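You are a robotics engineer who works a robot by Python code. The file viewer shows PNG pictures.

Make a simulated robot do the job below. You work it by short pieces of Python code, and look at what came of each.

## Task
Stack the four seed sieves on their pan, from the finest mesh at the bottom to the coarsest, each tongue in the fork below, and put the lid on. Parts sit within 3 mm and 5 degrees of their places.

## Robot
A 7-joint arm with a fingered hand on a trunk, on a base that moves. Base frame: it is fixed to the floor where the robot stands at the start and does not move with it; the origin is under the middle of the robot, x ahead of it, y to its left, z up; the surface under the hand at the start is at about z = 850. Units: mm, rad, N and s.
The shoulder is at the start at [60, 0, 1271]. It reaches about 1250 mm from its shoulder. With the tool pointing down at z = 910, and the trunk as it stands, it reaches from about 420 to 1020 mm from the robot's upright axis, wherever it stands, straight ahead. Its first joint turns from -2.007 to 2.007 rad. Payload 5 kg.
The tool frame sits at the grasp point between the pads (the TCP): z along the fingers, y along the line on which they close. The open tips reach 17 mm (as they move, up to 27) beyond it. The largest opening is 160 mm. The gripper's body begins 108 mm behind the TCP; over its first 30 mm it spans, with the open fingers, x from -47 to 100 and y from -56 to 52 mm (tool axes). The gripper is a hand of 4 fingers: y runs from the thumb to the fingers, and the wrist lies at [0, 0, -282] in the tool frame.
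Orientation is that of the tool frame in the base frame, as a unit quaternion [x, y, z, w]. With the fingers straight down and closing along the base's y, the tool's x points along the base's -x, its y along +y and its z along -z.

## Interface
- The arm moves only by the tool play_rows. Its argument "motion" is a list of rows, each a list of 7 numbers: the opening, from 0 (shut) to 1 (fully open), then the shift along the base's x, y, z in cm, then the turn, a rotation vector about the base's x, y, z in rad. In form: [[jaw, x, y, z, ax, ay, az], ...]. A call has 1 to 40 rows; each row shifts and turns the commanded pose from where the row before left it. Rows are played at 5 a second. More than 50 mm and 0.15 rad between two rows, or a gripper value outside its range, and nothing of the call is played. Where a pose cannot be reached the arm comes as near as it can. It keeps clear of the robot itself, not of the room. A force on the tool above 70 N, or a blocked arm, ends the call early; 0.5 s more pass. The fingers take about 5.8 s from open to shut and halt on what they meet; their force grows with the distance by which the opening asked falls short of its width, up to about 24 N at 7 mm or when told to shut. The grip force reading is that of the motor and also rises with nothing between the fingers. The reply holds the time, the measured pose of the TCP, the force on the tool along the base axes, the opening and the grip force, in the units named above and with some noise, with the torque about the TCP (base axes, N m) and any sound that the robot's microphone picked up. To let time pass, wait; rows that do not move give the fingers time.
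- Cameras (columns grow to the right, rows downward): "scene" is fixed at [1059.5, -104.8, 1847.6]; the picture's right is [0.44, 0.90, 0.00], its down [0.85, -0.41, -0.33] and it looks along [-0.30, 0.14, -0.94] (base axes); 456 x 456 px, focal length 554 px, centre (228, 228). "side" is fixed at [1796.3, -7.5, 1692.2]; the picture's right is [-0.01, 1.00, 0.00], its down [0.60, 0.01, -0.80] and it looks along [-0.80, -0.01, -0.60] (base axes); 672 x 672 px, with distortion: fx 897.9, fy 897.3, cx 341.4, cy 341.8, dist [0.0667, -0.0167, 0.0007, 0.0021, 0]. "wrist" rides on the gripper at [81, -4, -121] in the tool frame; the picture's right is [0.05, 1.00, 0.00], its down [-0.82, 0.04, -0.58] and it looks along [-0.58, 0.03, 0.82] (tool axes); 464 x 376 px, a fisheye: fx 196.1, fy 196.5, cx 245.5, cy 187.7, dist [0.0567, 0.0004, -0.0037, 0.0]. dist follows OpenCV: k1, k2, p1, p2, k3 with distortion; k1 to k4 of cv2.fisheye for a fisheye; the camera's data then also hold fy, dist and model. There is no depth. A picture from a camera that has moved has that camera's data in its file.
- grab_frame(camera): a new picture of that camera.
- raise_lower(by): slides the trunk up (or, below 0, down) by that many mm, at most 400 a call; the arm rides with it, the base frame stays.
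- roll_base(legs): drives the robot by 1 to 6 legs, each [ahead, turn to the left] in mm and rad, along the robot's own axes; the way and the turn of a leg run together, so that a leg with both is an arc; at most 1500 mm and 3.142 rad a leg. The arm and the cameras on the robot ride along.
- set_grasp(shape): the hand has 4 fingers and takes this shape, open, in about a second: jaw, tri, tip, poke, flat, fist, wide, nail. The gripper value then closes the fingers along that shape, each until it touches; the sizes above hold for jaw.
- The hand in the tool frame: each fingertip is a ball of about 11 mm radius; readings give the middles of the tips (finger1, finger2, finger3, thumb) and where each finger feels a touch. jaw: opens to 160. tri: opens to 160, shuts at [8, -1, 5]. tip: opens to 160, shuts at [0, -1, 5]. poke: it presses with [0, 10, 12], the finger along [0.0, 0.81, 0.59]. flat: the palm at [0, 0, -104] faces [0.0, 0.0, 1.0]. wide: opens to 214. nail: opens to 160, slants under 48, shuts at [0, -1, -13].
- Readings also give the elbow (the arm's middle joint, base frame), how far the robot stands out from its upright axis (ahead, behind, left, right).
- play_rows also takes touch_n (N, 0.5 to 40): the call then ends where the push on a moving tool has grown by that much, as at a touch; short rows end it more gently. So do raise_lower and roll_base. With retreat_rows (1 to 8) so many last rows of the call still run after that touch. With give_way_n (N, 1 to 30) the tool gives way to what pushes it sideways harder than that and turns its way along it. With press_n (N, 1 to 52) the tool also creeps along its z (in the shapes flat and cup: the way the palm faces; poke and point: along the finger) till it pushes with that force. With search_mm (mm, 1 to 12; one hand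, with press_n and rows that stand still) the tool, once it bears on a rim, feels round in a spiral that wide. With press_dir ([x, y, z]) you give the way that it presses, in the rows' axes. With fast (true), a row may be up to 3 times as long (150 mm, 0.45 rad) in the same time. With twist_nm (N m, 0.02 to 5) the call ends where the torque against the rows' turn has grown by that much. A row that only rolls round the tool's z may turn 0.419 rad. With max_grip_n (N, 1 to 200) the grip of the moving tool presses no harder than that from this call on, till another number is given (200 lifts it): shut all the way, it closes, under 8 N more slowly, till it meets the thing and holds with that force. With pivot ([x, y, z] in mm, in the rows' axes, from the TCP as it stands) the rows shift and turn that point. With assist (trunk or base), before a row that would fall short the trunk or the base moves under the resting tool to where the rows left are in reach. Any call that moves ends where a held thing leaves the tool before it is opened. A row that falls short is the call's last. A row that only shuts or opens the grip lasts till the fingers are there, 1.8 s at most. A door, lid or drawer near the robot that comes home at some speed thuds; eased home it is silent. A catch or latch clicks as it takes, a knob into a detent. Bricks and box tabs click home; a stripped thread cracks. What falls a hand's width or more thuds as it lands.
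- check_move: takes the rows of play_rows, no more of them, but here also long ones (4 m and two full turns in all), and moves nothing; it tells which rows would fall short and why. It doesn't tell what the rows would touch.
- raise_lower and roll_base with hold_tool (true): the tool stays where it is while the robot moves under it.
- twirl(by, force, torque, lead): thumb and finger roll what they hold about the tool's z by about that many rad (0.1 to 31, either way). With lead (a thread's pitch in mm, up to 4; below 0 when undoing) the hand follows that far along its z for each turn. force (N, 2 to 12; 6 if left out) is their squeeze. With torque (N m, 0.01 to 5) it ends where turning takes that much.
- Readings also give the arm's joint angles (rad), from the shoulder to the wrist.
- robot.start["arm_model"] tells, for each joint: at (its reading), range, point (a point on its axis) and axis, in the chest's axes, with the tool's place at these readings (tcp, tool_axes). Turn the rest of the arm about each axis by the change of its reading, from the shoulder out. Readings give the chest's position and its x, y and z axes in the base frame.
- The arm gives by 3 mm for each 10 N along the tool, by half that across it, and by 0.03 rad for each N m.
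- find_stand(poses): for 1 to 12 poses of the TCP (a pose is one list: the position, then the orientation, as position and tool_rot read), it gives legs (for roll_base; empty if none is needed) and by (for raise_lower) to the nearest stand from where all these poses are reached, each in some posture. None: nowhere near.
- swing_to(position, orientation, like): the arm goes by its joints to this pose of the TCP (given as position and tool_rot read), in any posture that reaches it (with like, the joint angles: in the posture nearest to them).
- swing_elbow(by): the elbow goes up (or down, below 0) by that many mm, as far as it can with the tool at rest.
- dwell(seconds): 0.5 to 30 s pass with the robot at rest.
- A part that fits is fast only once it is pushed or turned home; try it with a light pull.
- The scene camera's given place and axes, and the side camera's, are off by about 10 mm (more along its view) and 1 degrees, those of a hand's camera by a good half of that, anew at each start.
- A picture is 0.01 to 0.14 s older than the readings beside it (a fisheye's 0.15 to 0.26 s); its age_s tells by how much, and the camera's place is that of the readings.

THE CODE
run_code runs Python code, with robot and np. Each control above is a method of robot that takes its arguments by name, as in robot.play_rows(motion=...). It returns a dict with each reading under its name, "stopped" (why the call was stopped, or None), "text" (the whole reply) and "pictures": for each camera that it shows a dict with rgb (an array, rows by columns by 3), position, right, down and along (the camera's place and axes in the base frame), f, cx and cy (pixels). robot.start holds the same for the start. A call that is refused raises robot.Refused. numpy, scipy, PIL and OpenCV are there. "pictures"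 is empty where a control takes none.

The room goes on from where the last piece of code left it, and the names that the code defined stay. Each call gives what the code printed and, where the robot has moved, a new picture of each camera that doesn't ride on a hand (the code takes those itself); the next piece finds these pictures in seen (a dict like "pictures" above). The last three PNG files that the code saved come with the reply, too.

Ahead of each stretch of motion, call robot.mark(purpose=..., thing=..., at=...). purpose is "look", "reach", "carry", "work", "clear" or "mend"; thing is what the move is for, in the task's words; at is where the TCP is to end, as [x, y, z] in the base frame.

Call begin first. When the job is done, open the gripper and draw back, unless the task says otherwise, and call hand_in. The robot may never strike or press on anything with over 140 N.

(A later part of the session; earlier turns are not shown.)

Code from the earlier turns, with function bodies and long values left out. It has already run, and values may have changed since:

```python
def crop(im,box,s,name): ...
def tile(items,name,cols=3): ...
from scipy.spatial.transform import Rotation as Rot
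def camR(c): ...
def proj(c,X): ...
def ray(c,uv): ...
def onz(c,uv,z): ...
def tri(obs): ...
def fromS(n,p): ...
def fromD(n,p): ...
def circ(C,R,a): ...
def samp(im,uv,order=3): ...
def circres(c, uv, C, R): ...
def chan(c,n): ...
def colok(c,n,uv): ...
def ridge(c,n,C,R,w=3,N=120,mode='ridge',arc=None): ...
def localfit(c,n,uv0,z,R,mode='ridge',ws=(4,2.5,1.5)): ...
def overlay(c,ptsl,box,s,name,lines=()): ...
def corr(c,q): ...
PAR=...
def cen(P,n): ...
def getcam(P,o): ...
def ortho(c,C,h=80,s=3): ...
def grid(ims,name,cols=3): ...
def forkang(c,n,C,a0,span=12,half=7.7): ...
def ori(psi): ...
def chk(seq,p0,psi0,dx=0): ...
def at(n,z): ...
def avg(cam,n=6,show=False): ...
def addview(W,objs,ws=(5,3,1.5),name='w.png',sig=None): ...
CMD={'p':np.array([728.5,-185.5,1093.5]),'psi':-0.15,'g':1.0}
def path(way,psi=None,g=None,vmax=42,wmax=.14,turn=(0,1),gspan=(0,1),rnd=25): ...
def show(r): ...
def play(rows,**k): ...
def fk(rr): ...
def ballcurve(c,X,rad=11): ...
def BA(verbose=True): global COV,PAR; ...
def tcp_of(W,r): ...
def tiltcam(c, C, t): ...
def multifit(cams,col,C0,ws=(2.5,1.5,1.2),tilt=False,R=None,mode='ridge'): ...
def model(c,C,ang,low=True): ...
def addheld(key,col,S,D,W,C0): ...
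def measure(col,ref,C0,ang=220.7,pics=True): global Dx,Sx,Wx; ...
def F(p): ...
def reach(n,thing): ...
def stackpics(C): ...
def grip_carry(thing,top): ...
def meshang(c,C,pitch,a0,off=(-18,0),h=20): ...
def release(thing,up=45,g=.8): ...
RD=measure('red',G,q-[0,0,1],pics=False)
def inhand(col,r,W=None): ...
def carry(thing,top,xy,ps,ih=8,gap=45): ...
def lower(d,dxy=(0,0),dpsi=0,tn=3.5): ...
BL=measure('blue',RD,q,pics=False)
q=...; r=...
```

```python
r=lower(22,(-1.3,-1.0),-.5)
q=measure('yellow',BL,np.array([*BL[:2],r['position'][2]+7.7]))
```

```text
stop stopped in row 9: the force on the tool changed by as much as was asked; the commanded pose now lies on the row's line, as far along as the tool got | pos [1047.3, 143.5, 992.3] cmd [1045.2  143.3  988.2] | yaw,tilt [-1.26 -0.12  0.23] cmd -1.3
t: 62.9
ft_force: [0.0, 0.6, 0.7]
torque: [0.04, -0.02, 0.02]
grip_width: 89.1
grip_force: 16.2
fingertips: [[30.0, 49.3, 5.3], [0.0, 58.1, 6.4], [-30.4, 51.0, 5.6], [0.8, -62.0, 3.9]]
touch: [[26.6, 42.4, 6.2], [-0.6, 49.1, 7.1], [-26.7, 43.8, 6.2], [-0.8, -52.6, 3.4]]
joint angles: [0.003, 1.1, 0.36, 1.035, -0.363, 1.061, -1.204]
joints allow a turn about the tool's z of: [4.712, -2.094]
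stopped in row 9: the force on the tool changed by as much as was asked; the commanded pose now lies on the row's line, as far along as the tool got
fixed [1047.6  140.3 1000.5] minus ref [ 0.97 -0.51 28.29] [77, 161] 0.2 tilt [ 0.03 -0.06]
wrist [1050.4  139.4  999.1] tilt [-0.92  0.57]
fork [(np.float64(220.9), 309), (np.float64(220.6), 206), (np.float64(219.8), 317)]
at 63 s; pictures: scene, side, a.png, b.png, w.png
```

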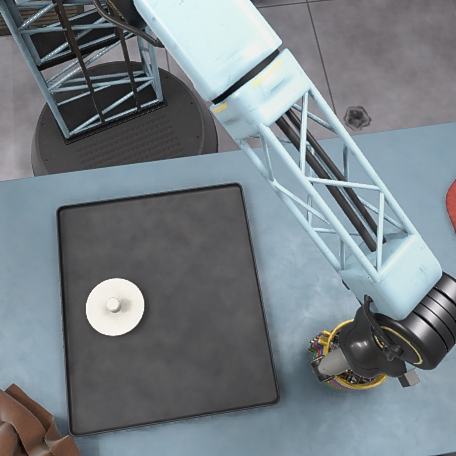

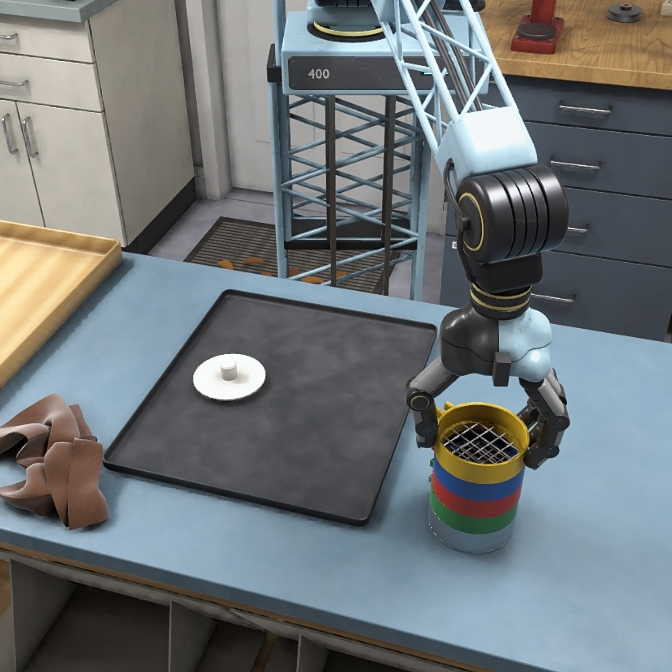

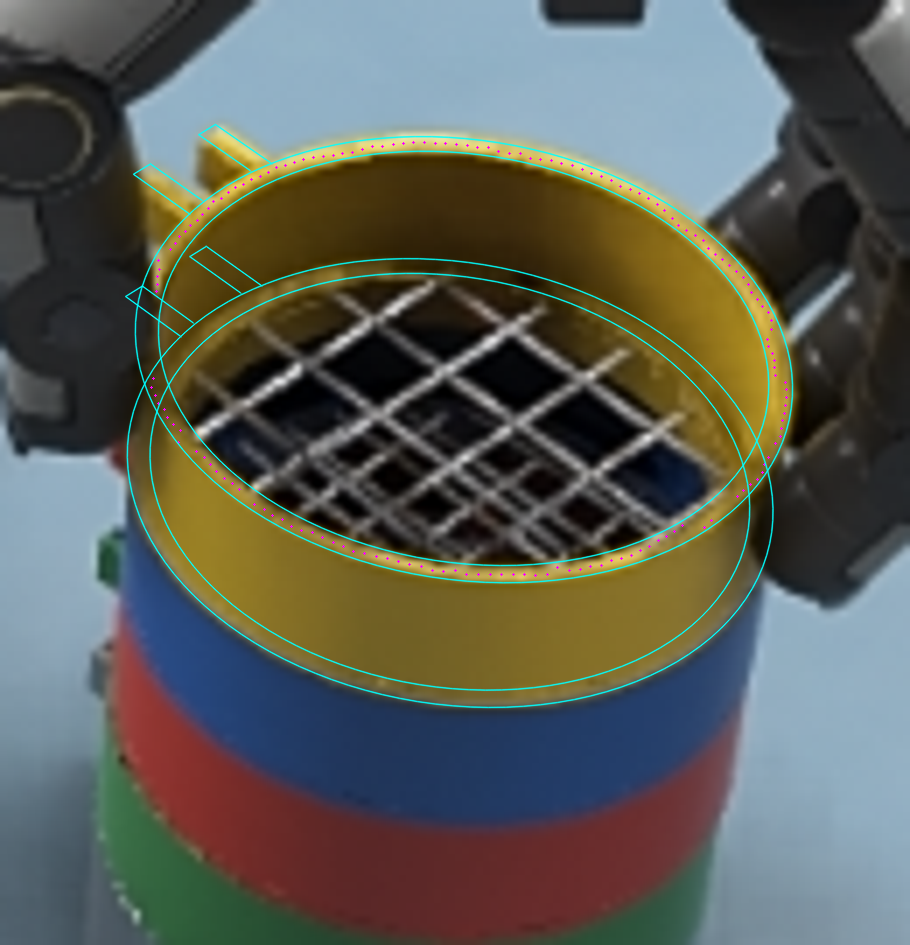

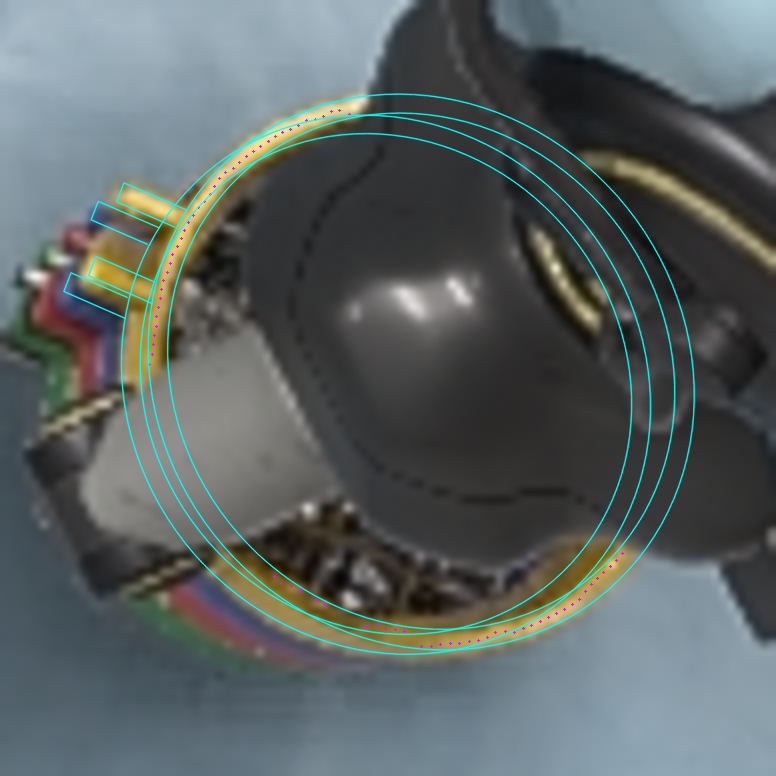

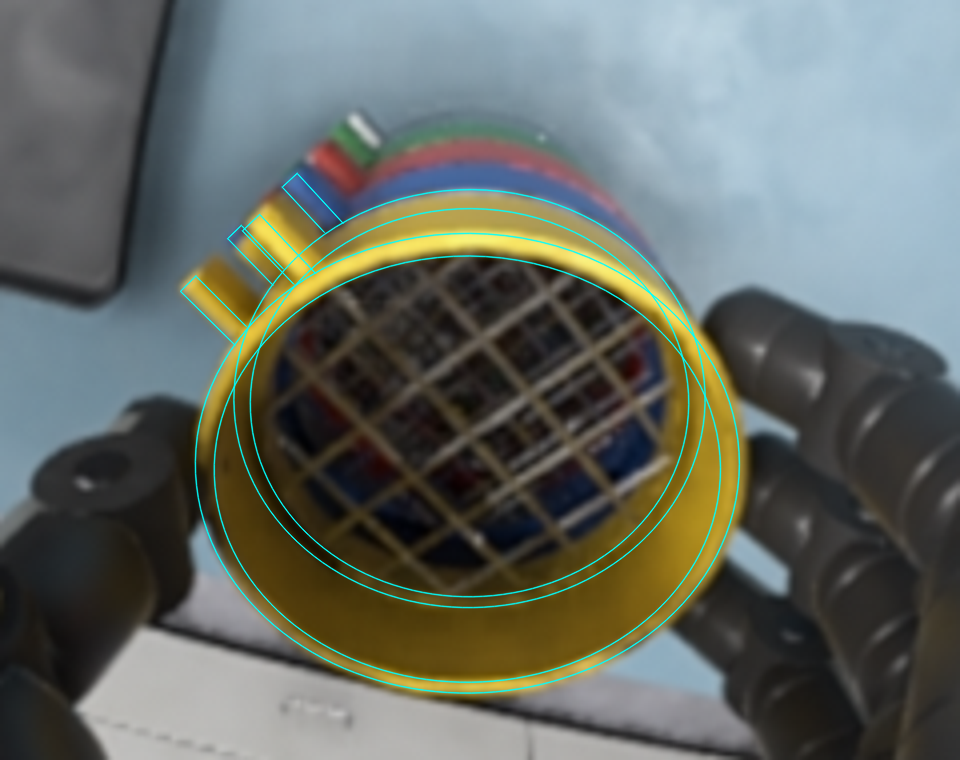

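```python
r=play([[CMD['g'],-.11,.03,0,0,0,0]])
r=release('coarsest (yellow) seed sieve',45,g=.76)
t=np.array([*PAR['lid'][:2],886.0])-ori(CMD['psi']).apply([0,-1,0])+[-.5,1,0]
robot.mark(purpose='reach',thing='lid',at=F(t))
d=t-CMD['p']; d[2]=0; d/=np.linalg.norm(d)
rows=path([CMD['p']+d*150+[0,0,3],t+[0,0,55],t+[0,0,3]],None,g=.28,gspan=(0,.75),rnd=25,vmax=34); print(len(rows))
r=play(rows)
YL=measure('yellow',BL,q,pics=False); print(YL-PAR['pan'])
stackpics(YL)
def lidhand(r,W):
    w=corr(W,PAR['wrist']); R=Rot.from_quat(r['tool_rot']); t=tcp_of(W,r)
    qw,p,e=multifit([w],'lid',t+R.apply([0,-1,21]),ws=(7,4,2,1.5),R=52.3,mode='fall'); qt=multifit([w],'lid',qw,ws=(4,2,1.5),tilt=True,R=52.3,mode='fall')[0]
    print('lid in hand',np.round(R.inv().apply(qw-t),1),'tilted fit',np.round(R.inv().apply(qt[:3]-t),1),np.round(np.degrees(qt[3:]),1),len(p[0]),round(e,2))
    overlay(W,p,(130,50,370,250),4,'w.png'); return R.inv().apply(qw-t)
lh=lidhand(r,Wx)
```

```text
stop None | pos [1044.8, 144.2, 991.7] cmd [1044.1  143.6  992.3] | yaw,tilt [-1.26 -0.23  0.23] cmd -1.3
t: 63.3
ft_force: [-0.4, -0.7, 0.0]
torque: [0.04, 0.0, 0.01]
grip_width: 89.1
grip_force: 16.4
fingertips: [[30.0, 49.3, 5.3], [0.0, 58.1, 6.4], [-30.4, 51.0, 5.6], [0.8, -62.0, 3.9]]
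touch: [[25.7, 42.2, 5.9], [-0.4, 49.5, 5.9], [-28.1, 44.3, 5.9], [-1.0, -54.1, 4.1]]
joint angles: [0.003, 1.096, 0.36, 1.042, -0.363, 1.058, -1.203]
joints allow a turn about the tool's z of: [4.712, -2.094]
stop None | pos [1045.4, 143.9, 1035.6] cmd [1044.1  143.6 1037.3] | yaw,tilt [-1.15 -0.23  0.11] cmd -1.3
t: 65.7
ft_force: [0.2, 0.5, -0.2]
torque: [0.02, -0.01, 0.01]
grip_width: 122.1
grip_force: 0.0
fingertips: [[30.2, 71.1, 7.2], [-0.2, 71.3, 6.2], [-29.6, 71.6, 5.2], [-0.3, -72.7, 4.3]]
joint angles: [0.005, 1.051, 0.367, 1.031, -0.351, 1.112, -1.21]
joints allow a turn about the tool's z of: [4.712, -1.92]
16
stop None | pos [787.1, -179.6, 887.6] cmd [ 785.1 -178.6  889. ] | yaw,tilt [-1.26 -0.12  0.23] cmd -1.3
t: 69.4
ft_force: [-0.1, -0.7, -0.9]
torque: [-0.02, 0.0, -0.02]
grip_width: 45.1
grip_force: 0.0
fingertips: [[30.9, 33.5, 5.7], [-1.0, 33.0, 5.9], [-30.0, 32.9, 6.5], [0.4, -34.1, 4.2]]
joint angles: [0.496, 0.864, 0.267, 1.871, -0.457, 0.464, -1.459]
joints allow a turn about the tool's z of: [5.76, -2.094]
fixed [1045.6  140.7 1000.4] minus ref [-0.96 -0.05 28.16] [177, 180] 0.2 tilt [-0.03 -0.2 ]
wrist fit failed
fork [(np.float64(221.1), 376), (np.float64(220.7), 296), (np.float64(211.9), 41)]
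[  0.0194342    0.08361004 111.56415938]
lid in hand [ 0.1 -0.6 22.8] tilted fit [-0.  -0.6 23.3] [-0.1 -0.4] 120 0.1
at 69 s; pictures: scene, side, a.png, b.png, w.png
```

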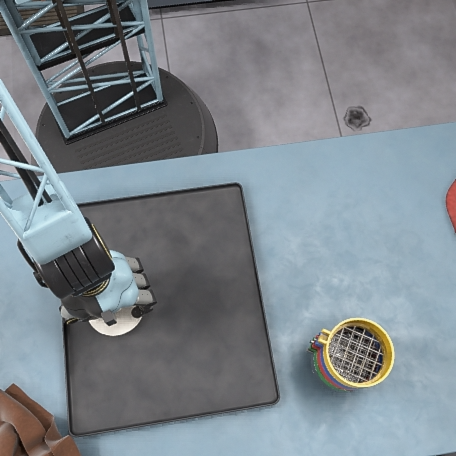

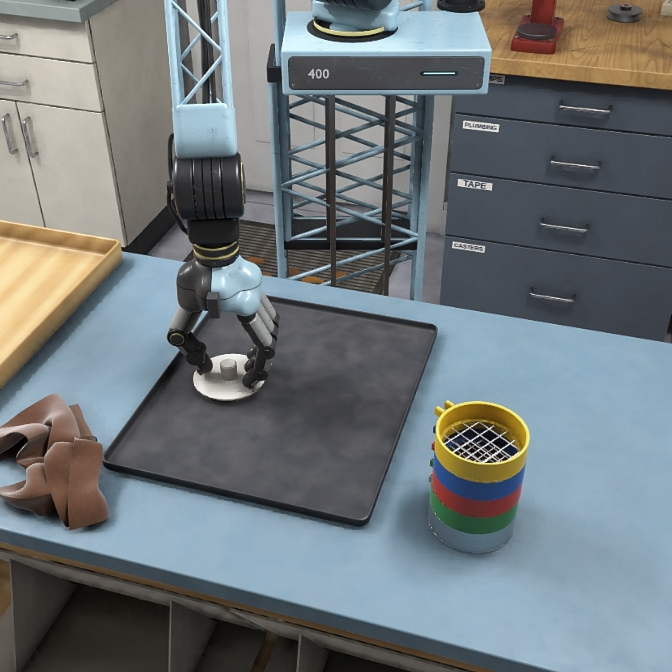

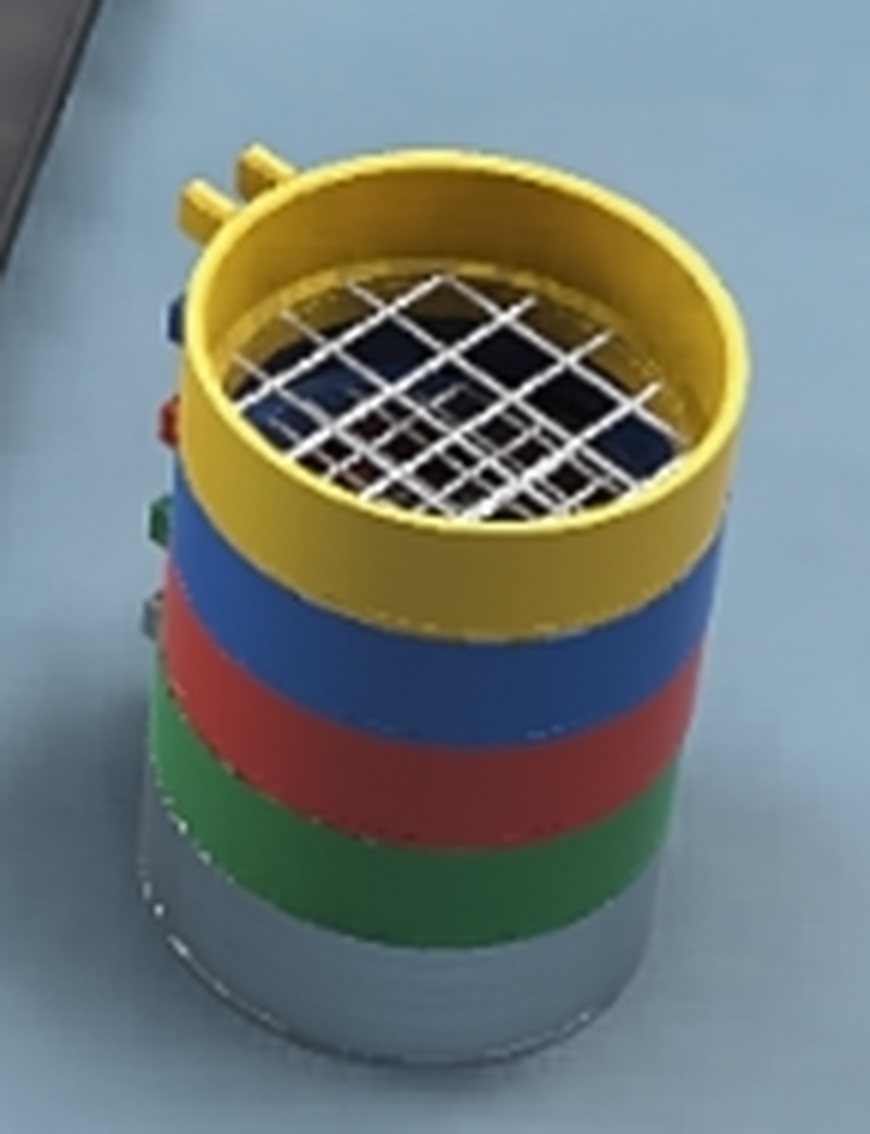

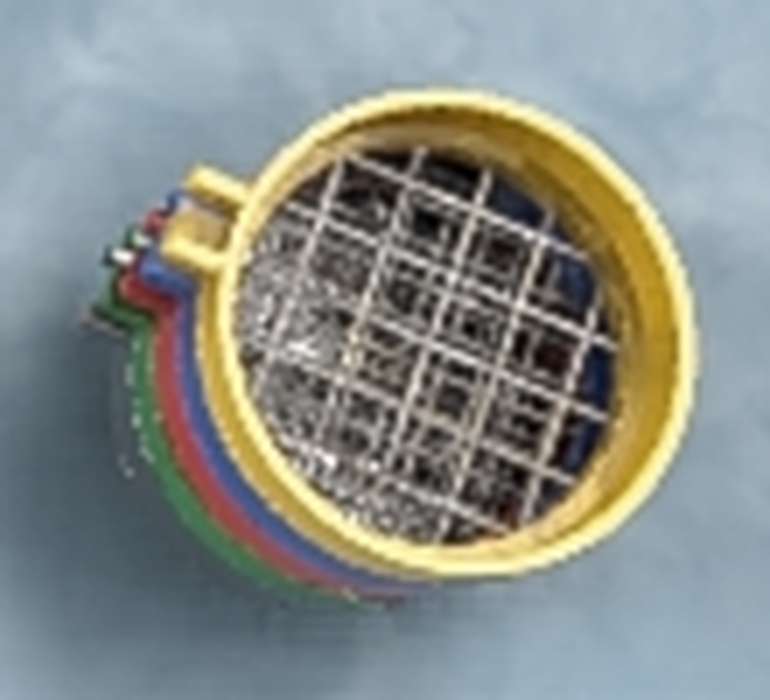

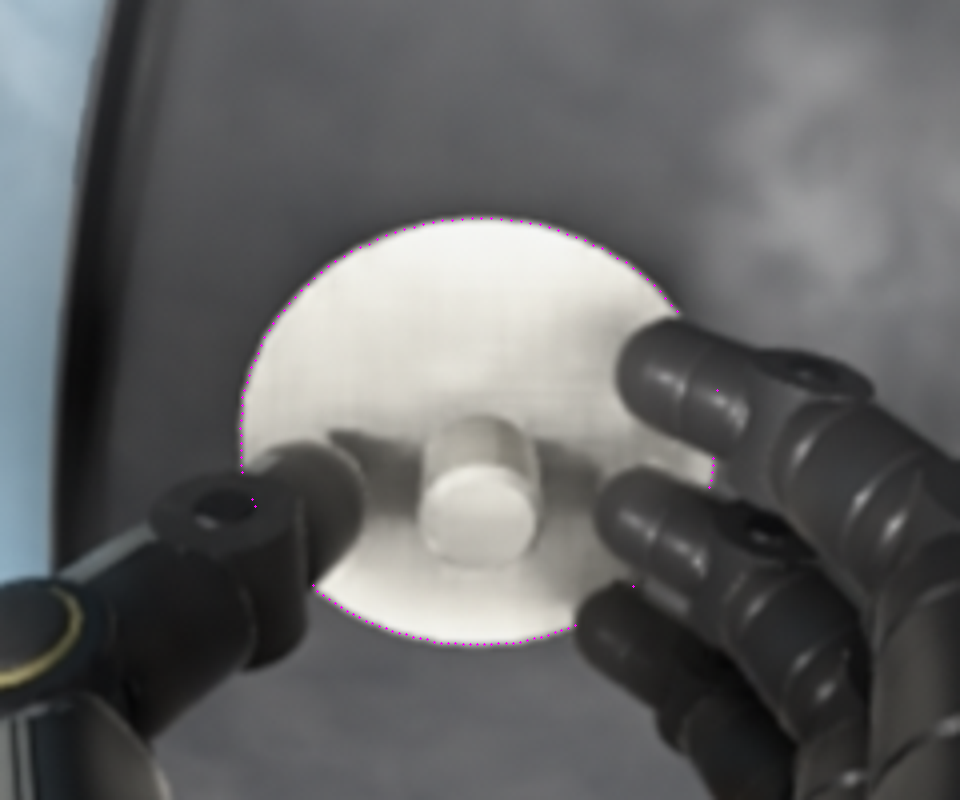

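```python
r=play([[.25,0,0,-.3,0,0,0],[.04,0,0,0,0,0,0]],max_grip_n=12)
Wx=avg('wrist',4); lh=lidhand(r,Wx)
Dx=avg('side',4); crop(Dx['rgb'],(165,320,295,415),8,'a.png')
```

```text
stop None | pos [787.1, -179.7, 884.7] cmd [ 785.1 -178.6  886. ] | yaw,tilt [-1.26 -0.12  0.23] cmd -1.3
t: 71.1
ft_force: [-0.3, 0.4, 0.5]
torque: [0.02, 0.03, -0.01]
grip_width: 20.1
grip_force: 11.6
fingertips: [[29.7, 14.1, 4.1], [-0.5, 21.6, 6.0], [-30.1, 15.1, 3.8], [0.2, -19.4, 2.6]]
touch: [-, [0.8, 13.5, 6.8], -, [-0.9, -9.0, 2.8]]
joint angles: [0.496, 0.869, 0.267, 1.871, -0.457, 0.461, -1.457]
joints allow a turn about the tool's z of: [5.76, -2.094]
lid in hand [-0.6  1.  17.8] tilted fit [-0.8  1.  18.6] [-1.3 -0.7] 107 0.12
at 71 s; pictures: scene, side, w.png, a.png
```

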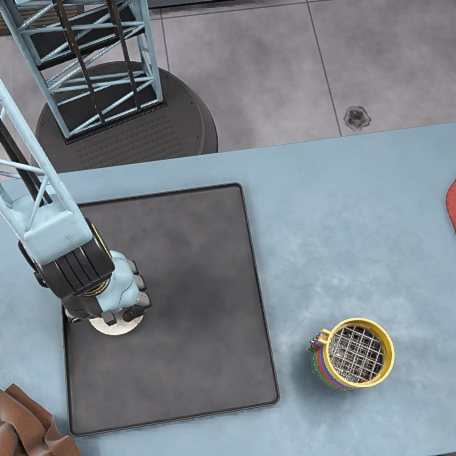

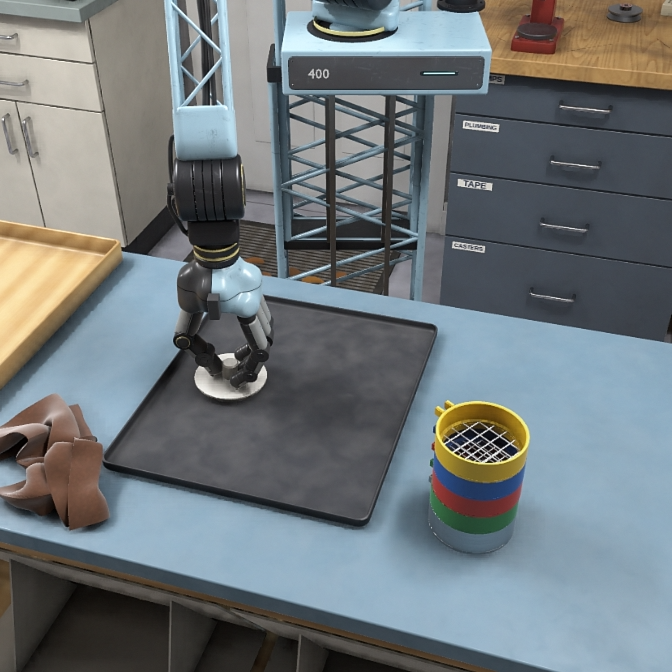

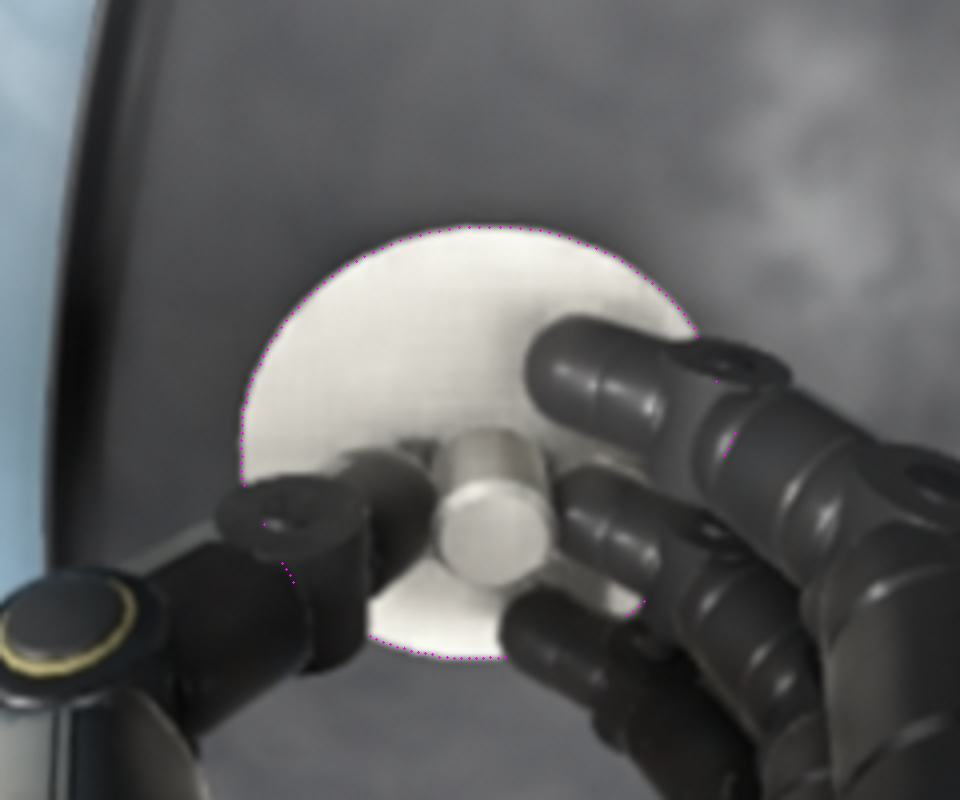

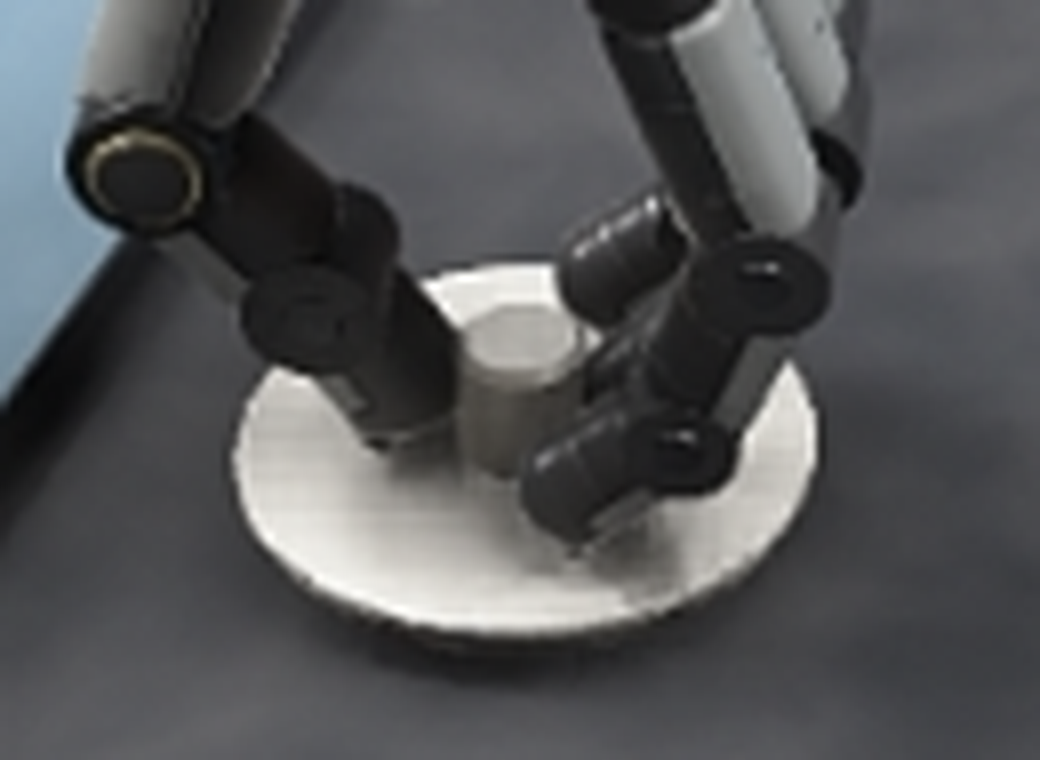

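```python
t=np.array([1045.5,141.0,1041.])
robot.mark(purpose='carry',thing='lid',at=F(t-[0,0,19]))
d=t-CMD['p']; d[2]=0; d/=np.linalg.norm(d)
rows=path([CMD['p']+[0,0,55],t-d*135+[0,0,22],t+[0,0,22],t],None,rnd=20,vmax=26); print(len(rows))
r=play(rows)
def lidmeasure(C0):
    global Sx,Dx,Wx
    Wx=avg('wrist',4); Dx=avg('side'); Sx=avg('scene')
    cs=[]
    for c,k in((Sx,'scene'),(Dx,'side')):
        c=corr(c,PAR[k]); m=c['fl'].min(2); c['fl']=np.stack([m]*3,-1); cs.append(c)
    s,d=cs
    q,pts,e=multifit(cs,'lid',C0,R=52.3,mode='fall'); qt,pts,et=multifit(cs,'lid',q,tilt=True,R=52.3,mode='fall')
    print('lid',np.round(q-YL,2),round(e,2),'tilted',np.round(qt[:3]-YL,2),np.round(np.degrees(qt[3:]),2),round(et,2),[len(p) for p in pts])
    a=np.linspace(0,2*np.pi,100); ln=lambda c:[proj(tiltcam(c,qt[:3],qt[3:]),circ(qt[:3],52.3,a)),proj(c,circ(YL,52.2,a))]
    u=proj(d,q)[0].astype(int); overlay(Dx,[pts[1]],(u[0]-65,u[1]-50,u[0]+65,u[1]+75),8,'a.png',ln(d))
    u=proj(s,q)[0].astype(int); overlay(Sx,[pts[0]],(u[0]-52,u[1]-45,u[0]+45,u[1]+52),8,'b.png',ln(s))
    return qt
ql=lidmeasure(np.array([*YL[:2],1022.5]))
Wm=dict(Wx); Wm['fl']=np.stack([Wx['fl'].min(2)]*3,-1); lh=lidhand(r,Wm)
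```

```text
21
stop None | pos [1046.5, 140.9, 1040.2] cmd [1045.5  141.  1041. ] | yaw,tilt [-1.26 -0.12  0.11] cmd -1.3
t: 75.8
ft_force: [0.0, 0.6, -0.6]
torque: [0.0, -0.01, -0.02]
grip_width: 19.0
grip_force: 11.1
fingertips: [[29.7, 14.1, 4.1], [-0.5, 21.6, 6.0], [-30.1, 13.6, 4.0], [0.2, -19.4, 2.6]]
touch: [-, [1.6, 14.0, 5.6], -, [-1.0, -9.7, 4.0]]
joint angles: [0.007, 1.047, 0.365, 1.026, -0.347, 1.121, -1.215]
joints allow a turn about the tool's z of: [4.712, -1.92]
lid [ 0.41  0.43 24.37] 0.3 tilted [ 0.39  0.21 24.22] [-2.25 -0.33] 0.22 [120, 114]
lid in hand [-0.4  0.6 18.2] tilted fit [-0.5  0.6 18.8] [-0.9 -0.3] 102 0.19
at 76 s; pictures: scene, side, a.png, b.png, w.png
```

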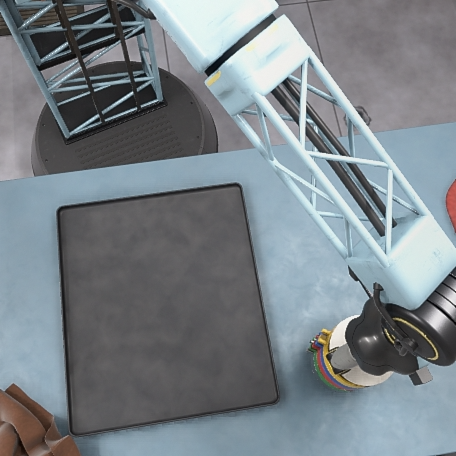

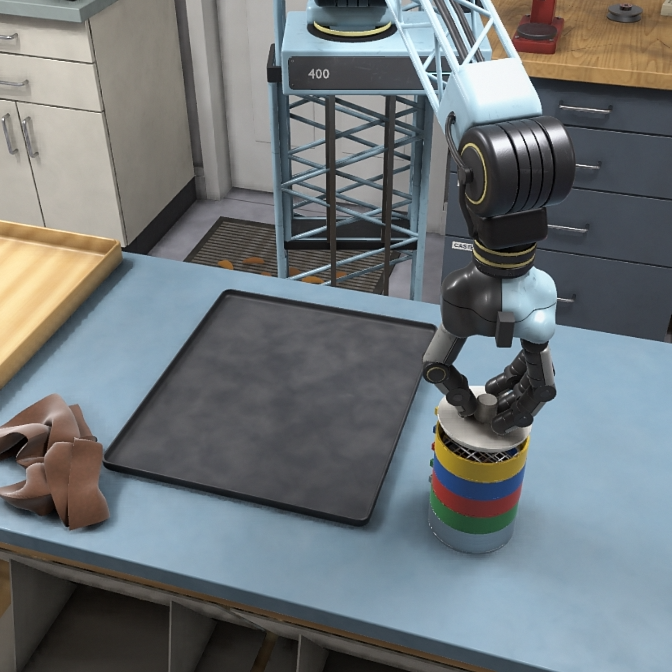

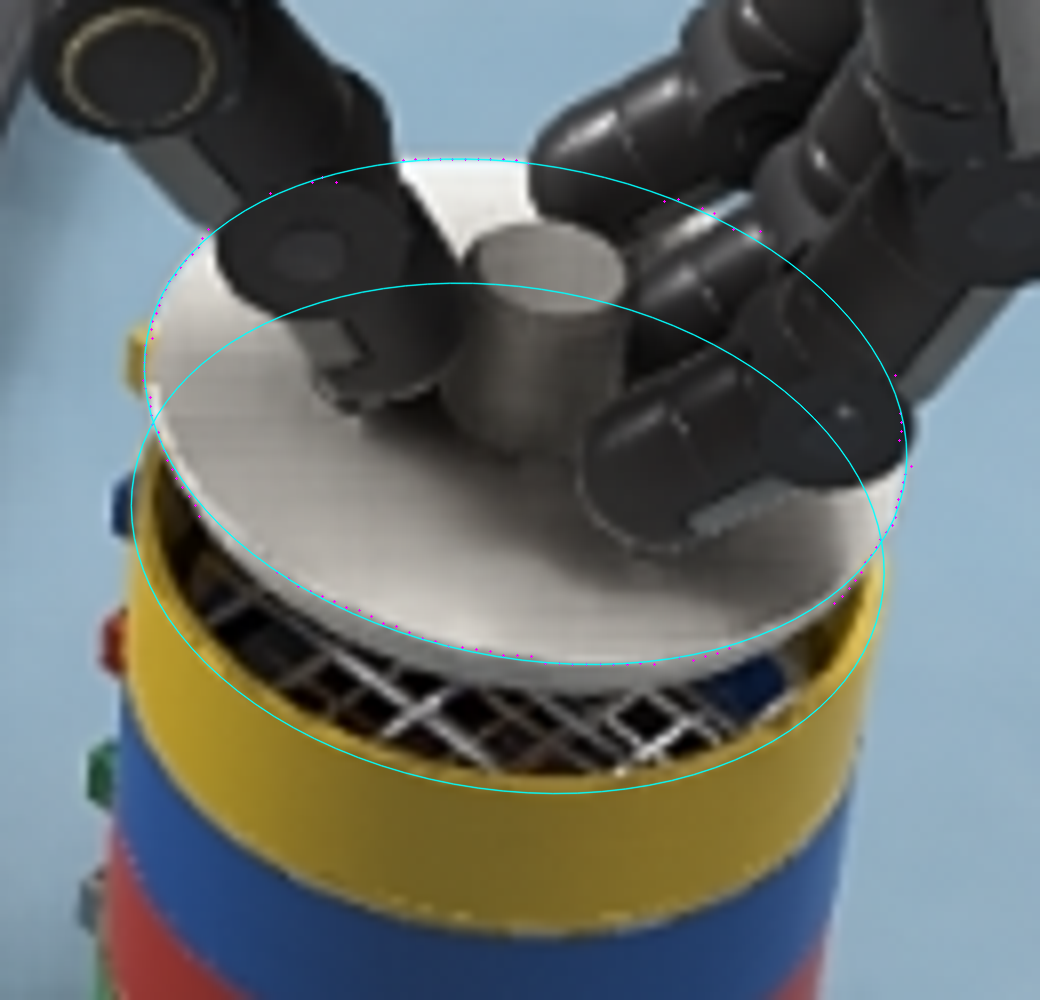

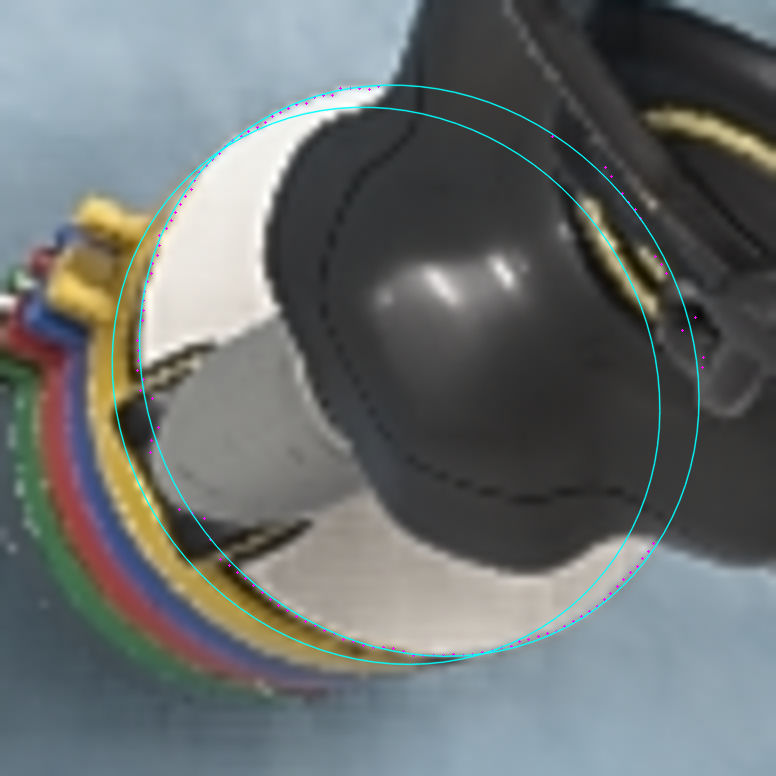

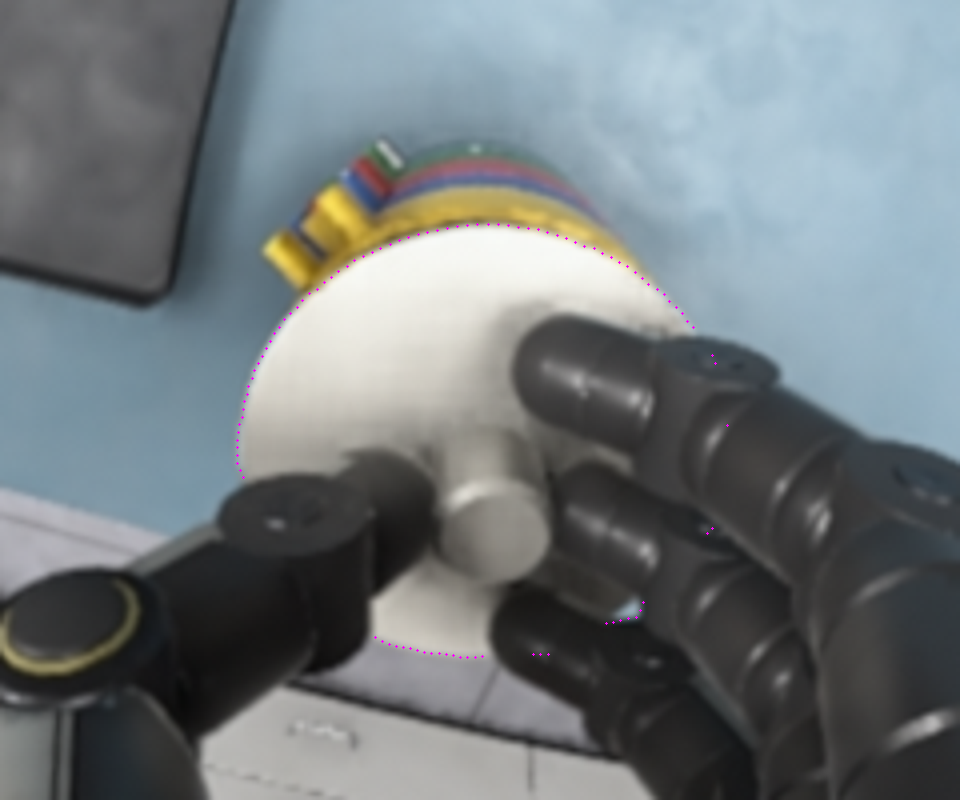

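```python
g=CMD['g']
rows=[[g,-.035,-.03,-.4,.012,0,0],[g,-.035,-.03,-.4,.012,0,0],[g,0,0,-.35,0,0,0]]+[[g,0,0,-.2,0,0,0]]*7
r=play([F(w) for w in rows],touch_n=5)
if r['stopped']: CMD['p'][2]=r['position'][2]
ql=lidmeasure(np.array([*YL[:2],r['position'][2]-16.5]))
Wm=dict(Wx); Wm['fl']=np.stack([Wx['fl'].min(2)]*3,-1); lh=lidhand(r,Wm)
```

```text
stop stopped in row 10: the force on the tool changed by as much as was asked; the commanded pose now lies on the row's line, as far along as the tool got | pos [1046.5, 139.7, 1019.7] cmd [1044.8  140.4 1015.5] | yaw,tilt [-1.26  0.09  1.83] cmd -1.3
t: 78.4
ft_force: [0.8, -0.7, 1.6]
torque: [0.03, -0.01, 0.0]
grip_width: 18.9
grip_force: 12.1
fingertips: [[29.7, 14.1, 4.1], [-0.5, 21.6, 6.0], [-30.1, 13.6, 4.0], [0.2, -19.4, 2.6]]
touch: [-, [0.2, 13.9, 5.4], -, [-1.2, -11.3, 3.1]]
joint angles: [0.021, 1.068, 0.374, 1.037, -0.337, 1.087, -1.227]
joints allow a turn about the tool's z of: [4.712, -1.92]
stopped in row 10: the force on the tool changed by as much as was asked; the commanded pose now lies on the row's line, as far along as the tool got
lid [0.24 0.53 2.97] 0.29 tilted [0.24 0.5  3.04] [ 0.08 -0.15] 0.24 [114, 123]
lid in hand [-0.5  0.5 18.8] tilted fit [-0.3  0.5 17.8] [2.5 0.2] 99 0.11
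at 78 s; pictures: scene, side, a.png, b.png, w.png
```

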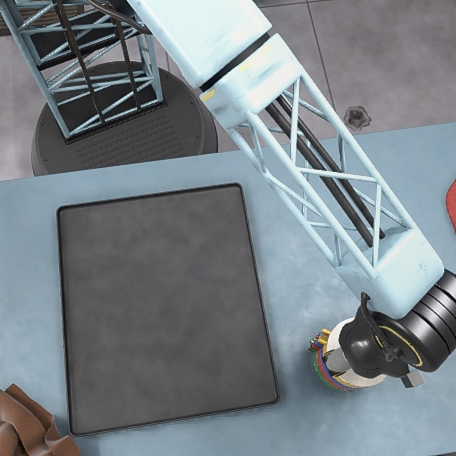

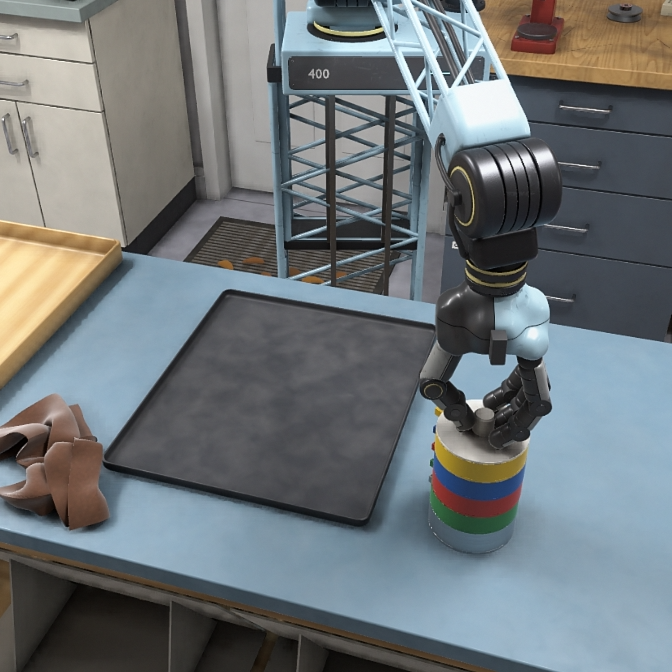

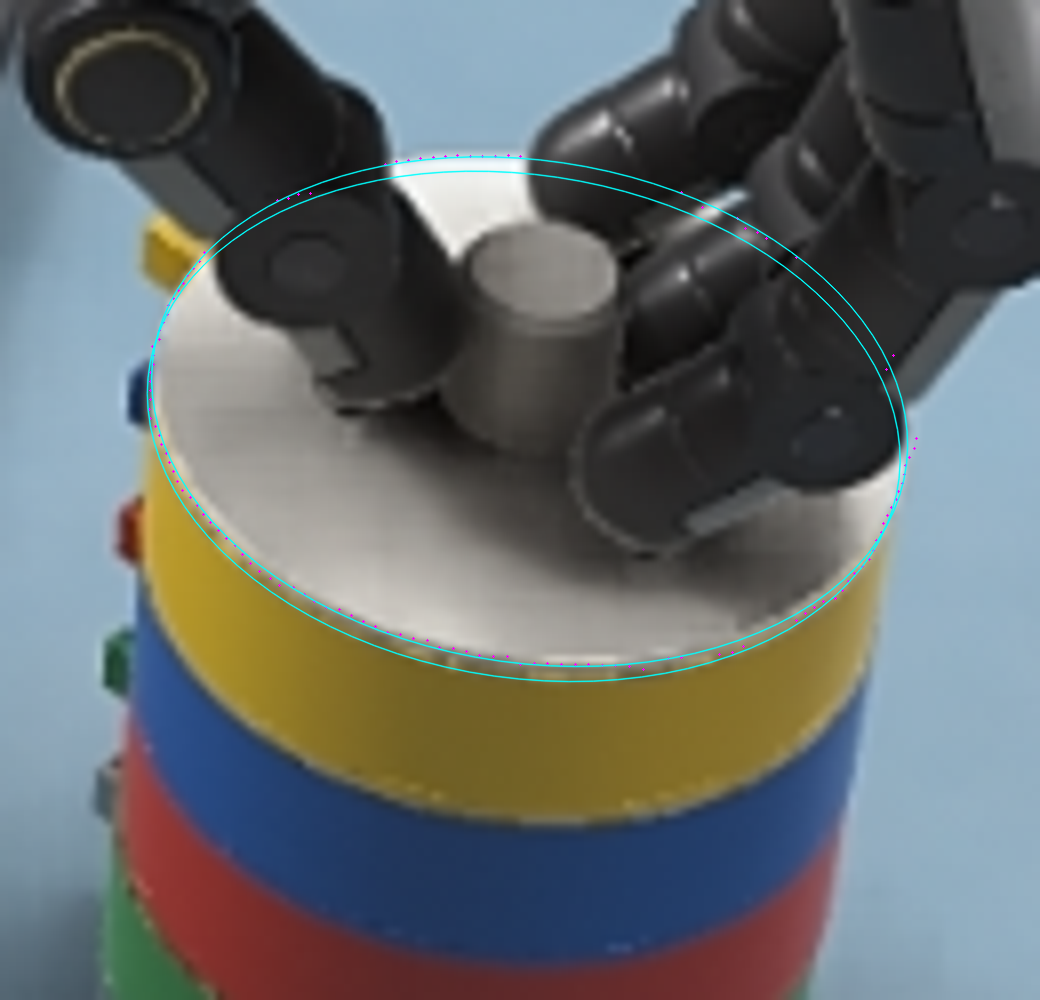

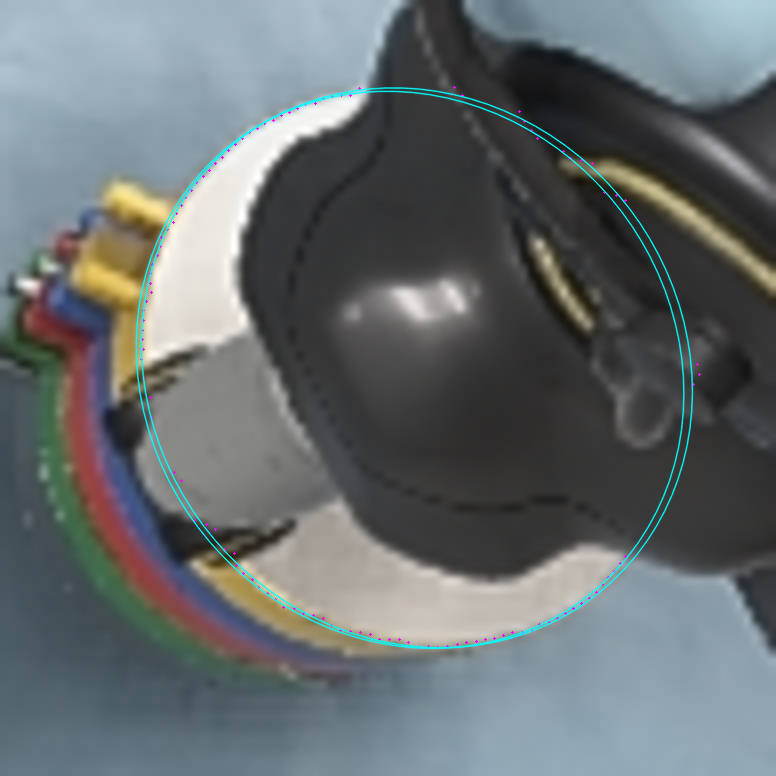

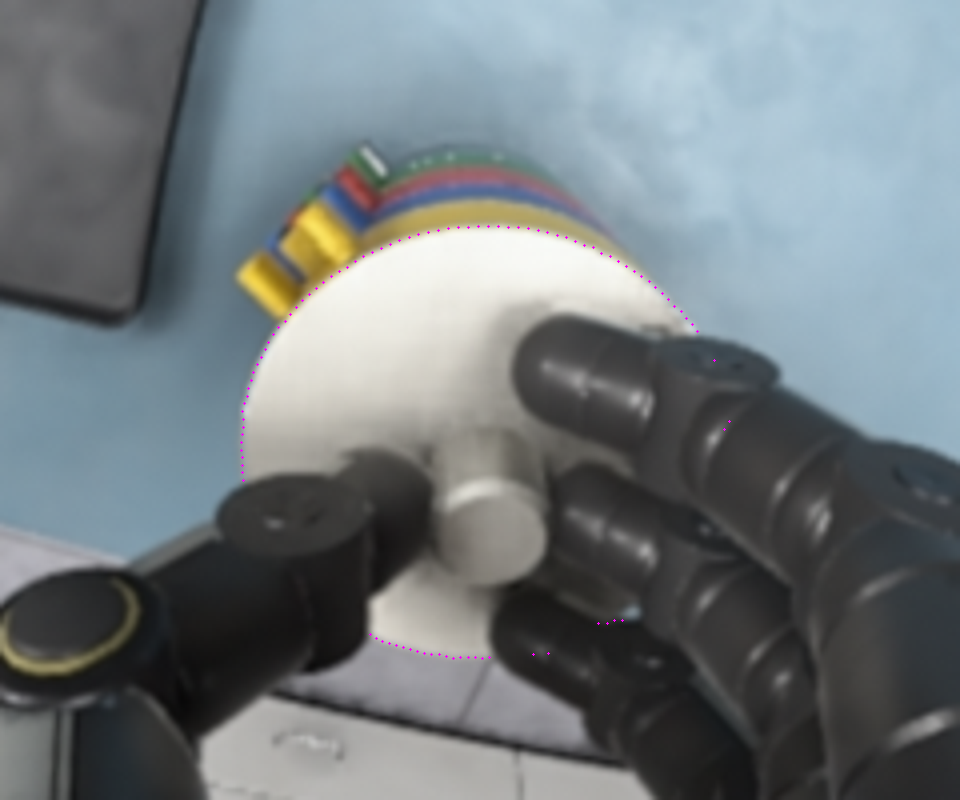

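```python
end=CMD['p']+[-130,-90,105]
robot.mark(purpose='clear',thing='lid',at=F(end))
rows=[[.19,0,0,0,0,0,0]]; CMD['g']=.19
pr=path([CMD['p']+[0,0,70],end],None,g=.6,gspan=(.02,1),vmax=26)
pr[3][4]=-.012; pr[4][4]=-.012
r=play(rows+pr)
ql=lidmeasure(np.array([*YL[:2],YL[2]+3]))
s=corr(Sx,PAR['scene']); d=corr(Dx,PAR['side'])
print('yellow fork',forkang(s,'yellow',YL,221),forkang(d,'yellow',YL,221))
C=PAR['pan']-[0,0,32]; p=ridge(d,'pan',C,52,2.5,N=60,mode='rise',arc=(-1.2,.6)); print('pan edge',np.round(np.median(circres(d,p,C,52)),2))
stackpics(YL); crop(Wx['rgb'],(0,0,464,376),3,'w.png')
```

```text
stop None | pos [916.6, 50.4, 1123.8] cmd [ 914.8   50.4 1124.7] | yaw,tilt [-1.15 -0.23  0.11] cmd -1.3
t: 82.1
ft_force: [-0.7, -0.7, 0.1]
torque: [-0.02, 0.03, 0.02]
grip_width: 83.9
grip_force: 0.1
fingertips: [[30.0, 52.7, 6.0], [0.1, 53.0, 6.5], [-30.1, 53.1, 6.3], [0.3, -54.5, 3.9]]
joint angles: [0.195, 0.688, 0.394, 1.543, -0.3, 0.969, -1.264]
joints allow a turn about the tool's z of: [5.236, -2.269]
lid [0.15 0.35 3.29] 0.2 tilted [0.16 0.36 3.29] [ 0.14 -0.16] 0.2 [180, 179]
yellow fork (np.float64(221.1), 378) (np.float64(220.7), 256)
pan edge -1.9
at 82 s; pictures: scene, side, a.png, b.png, w.png
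```

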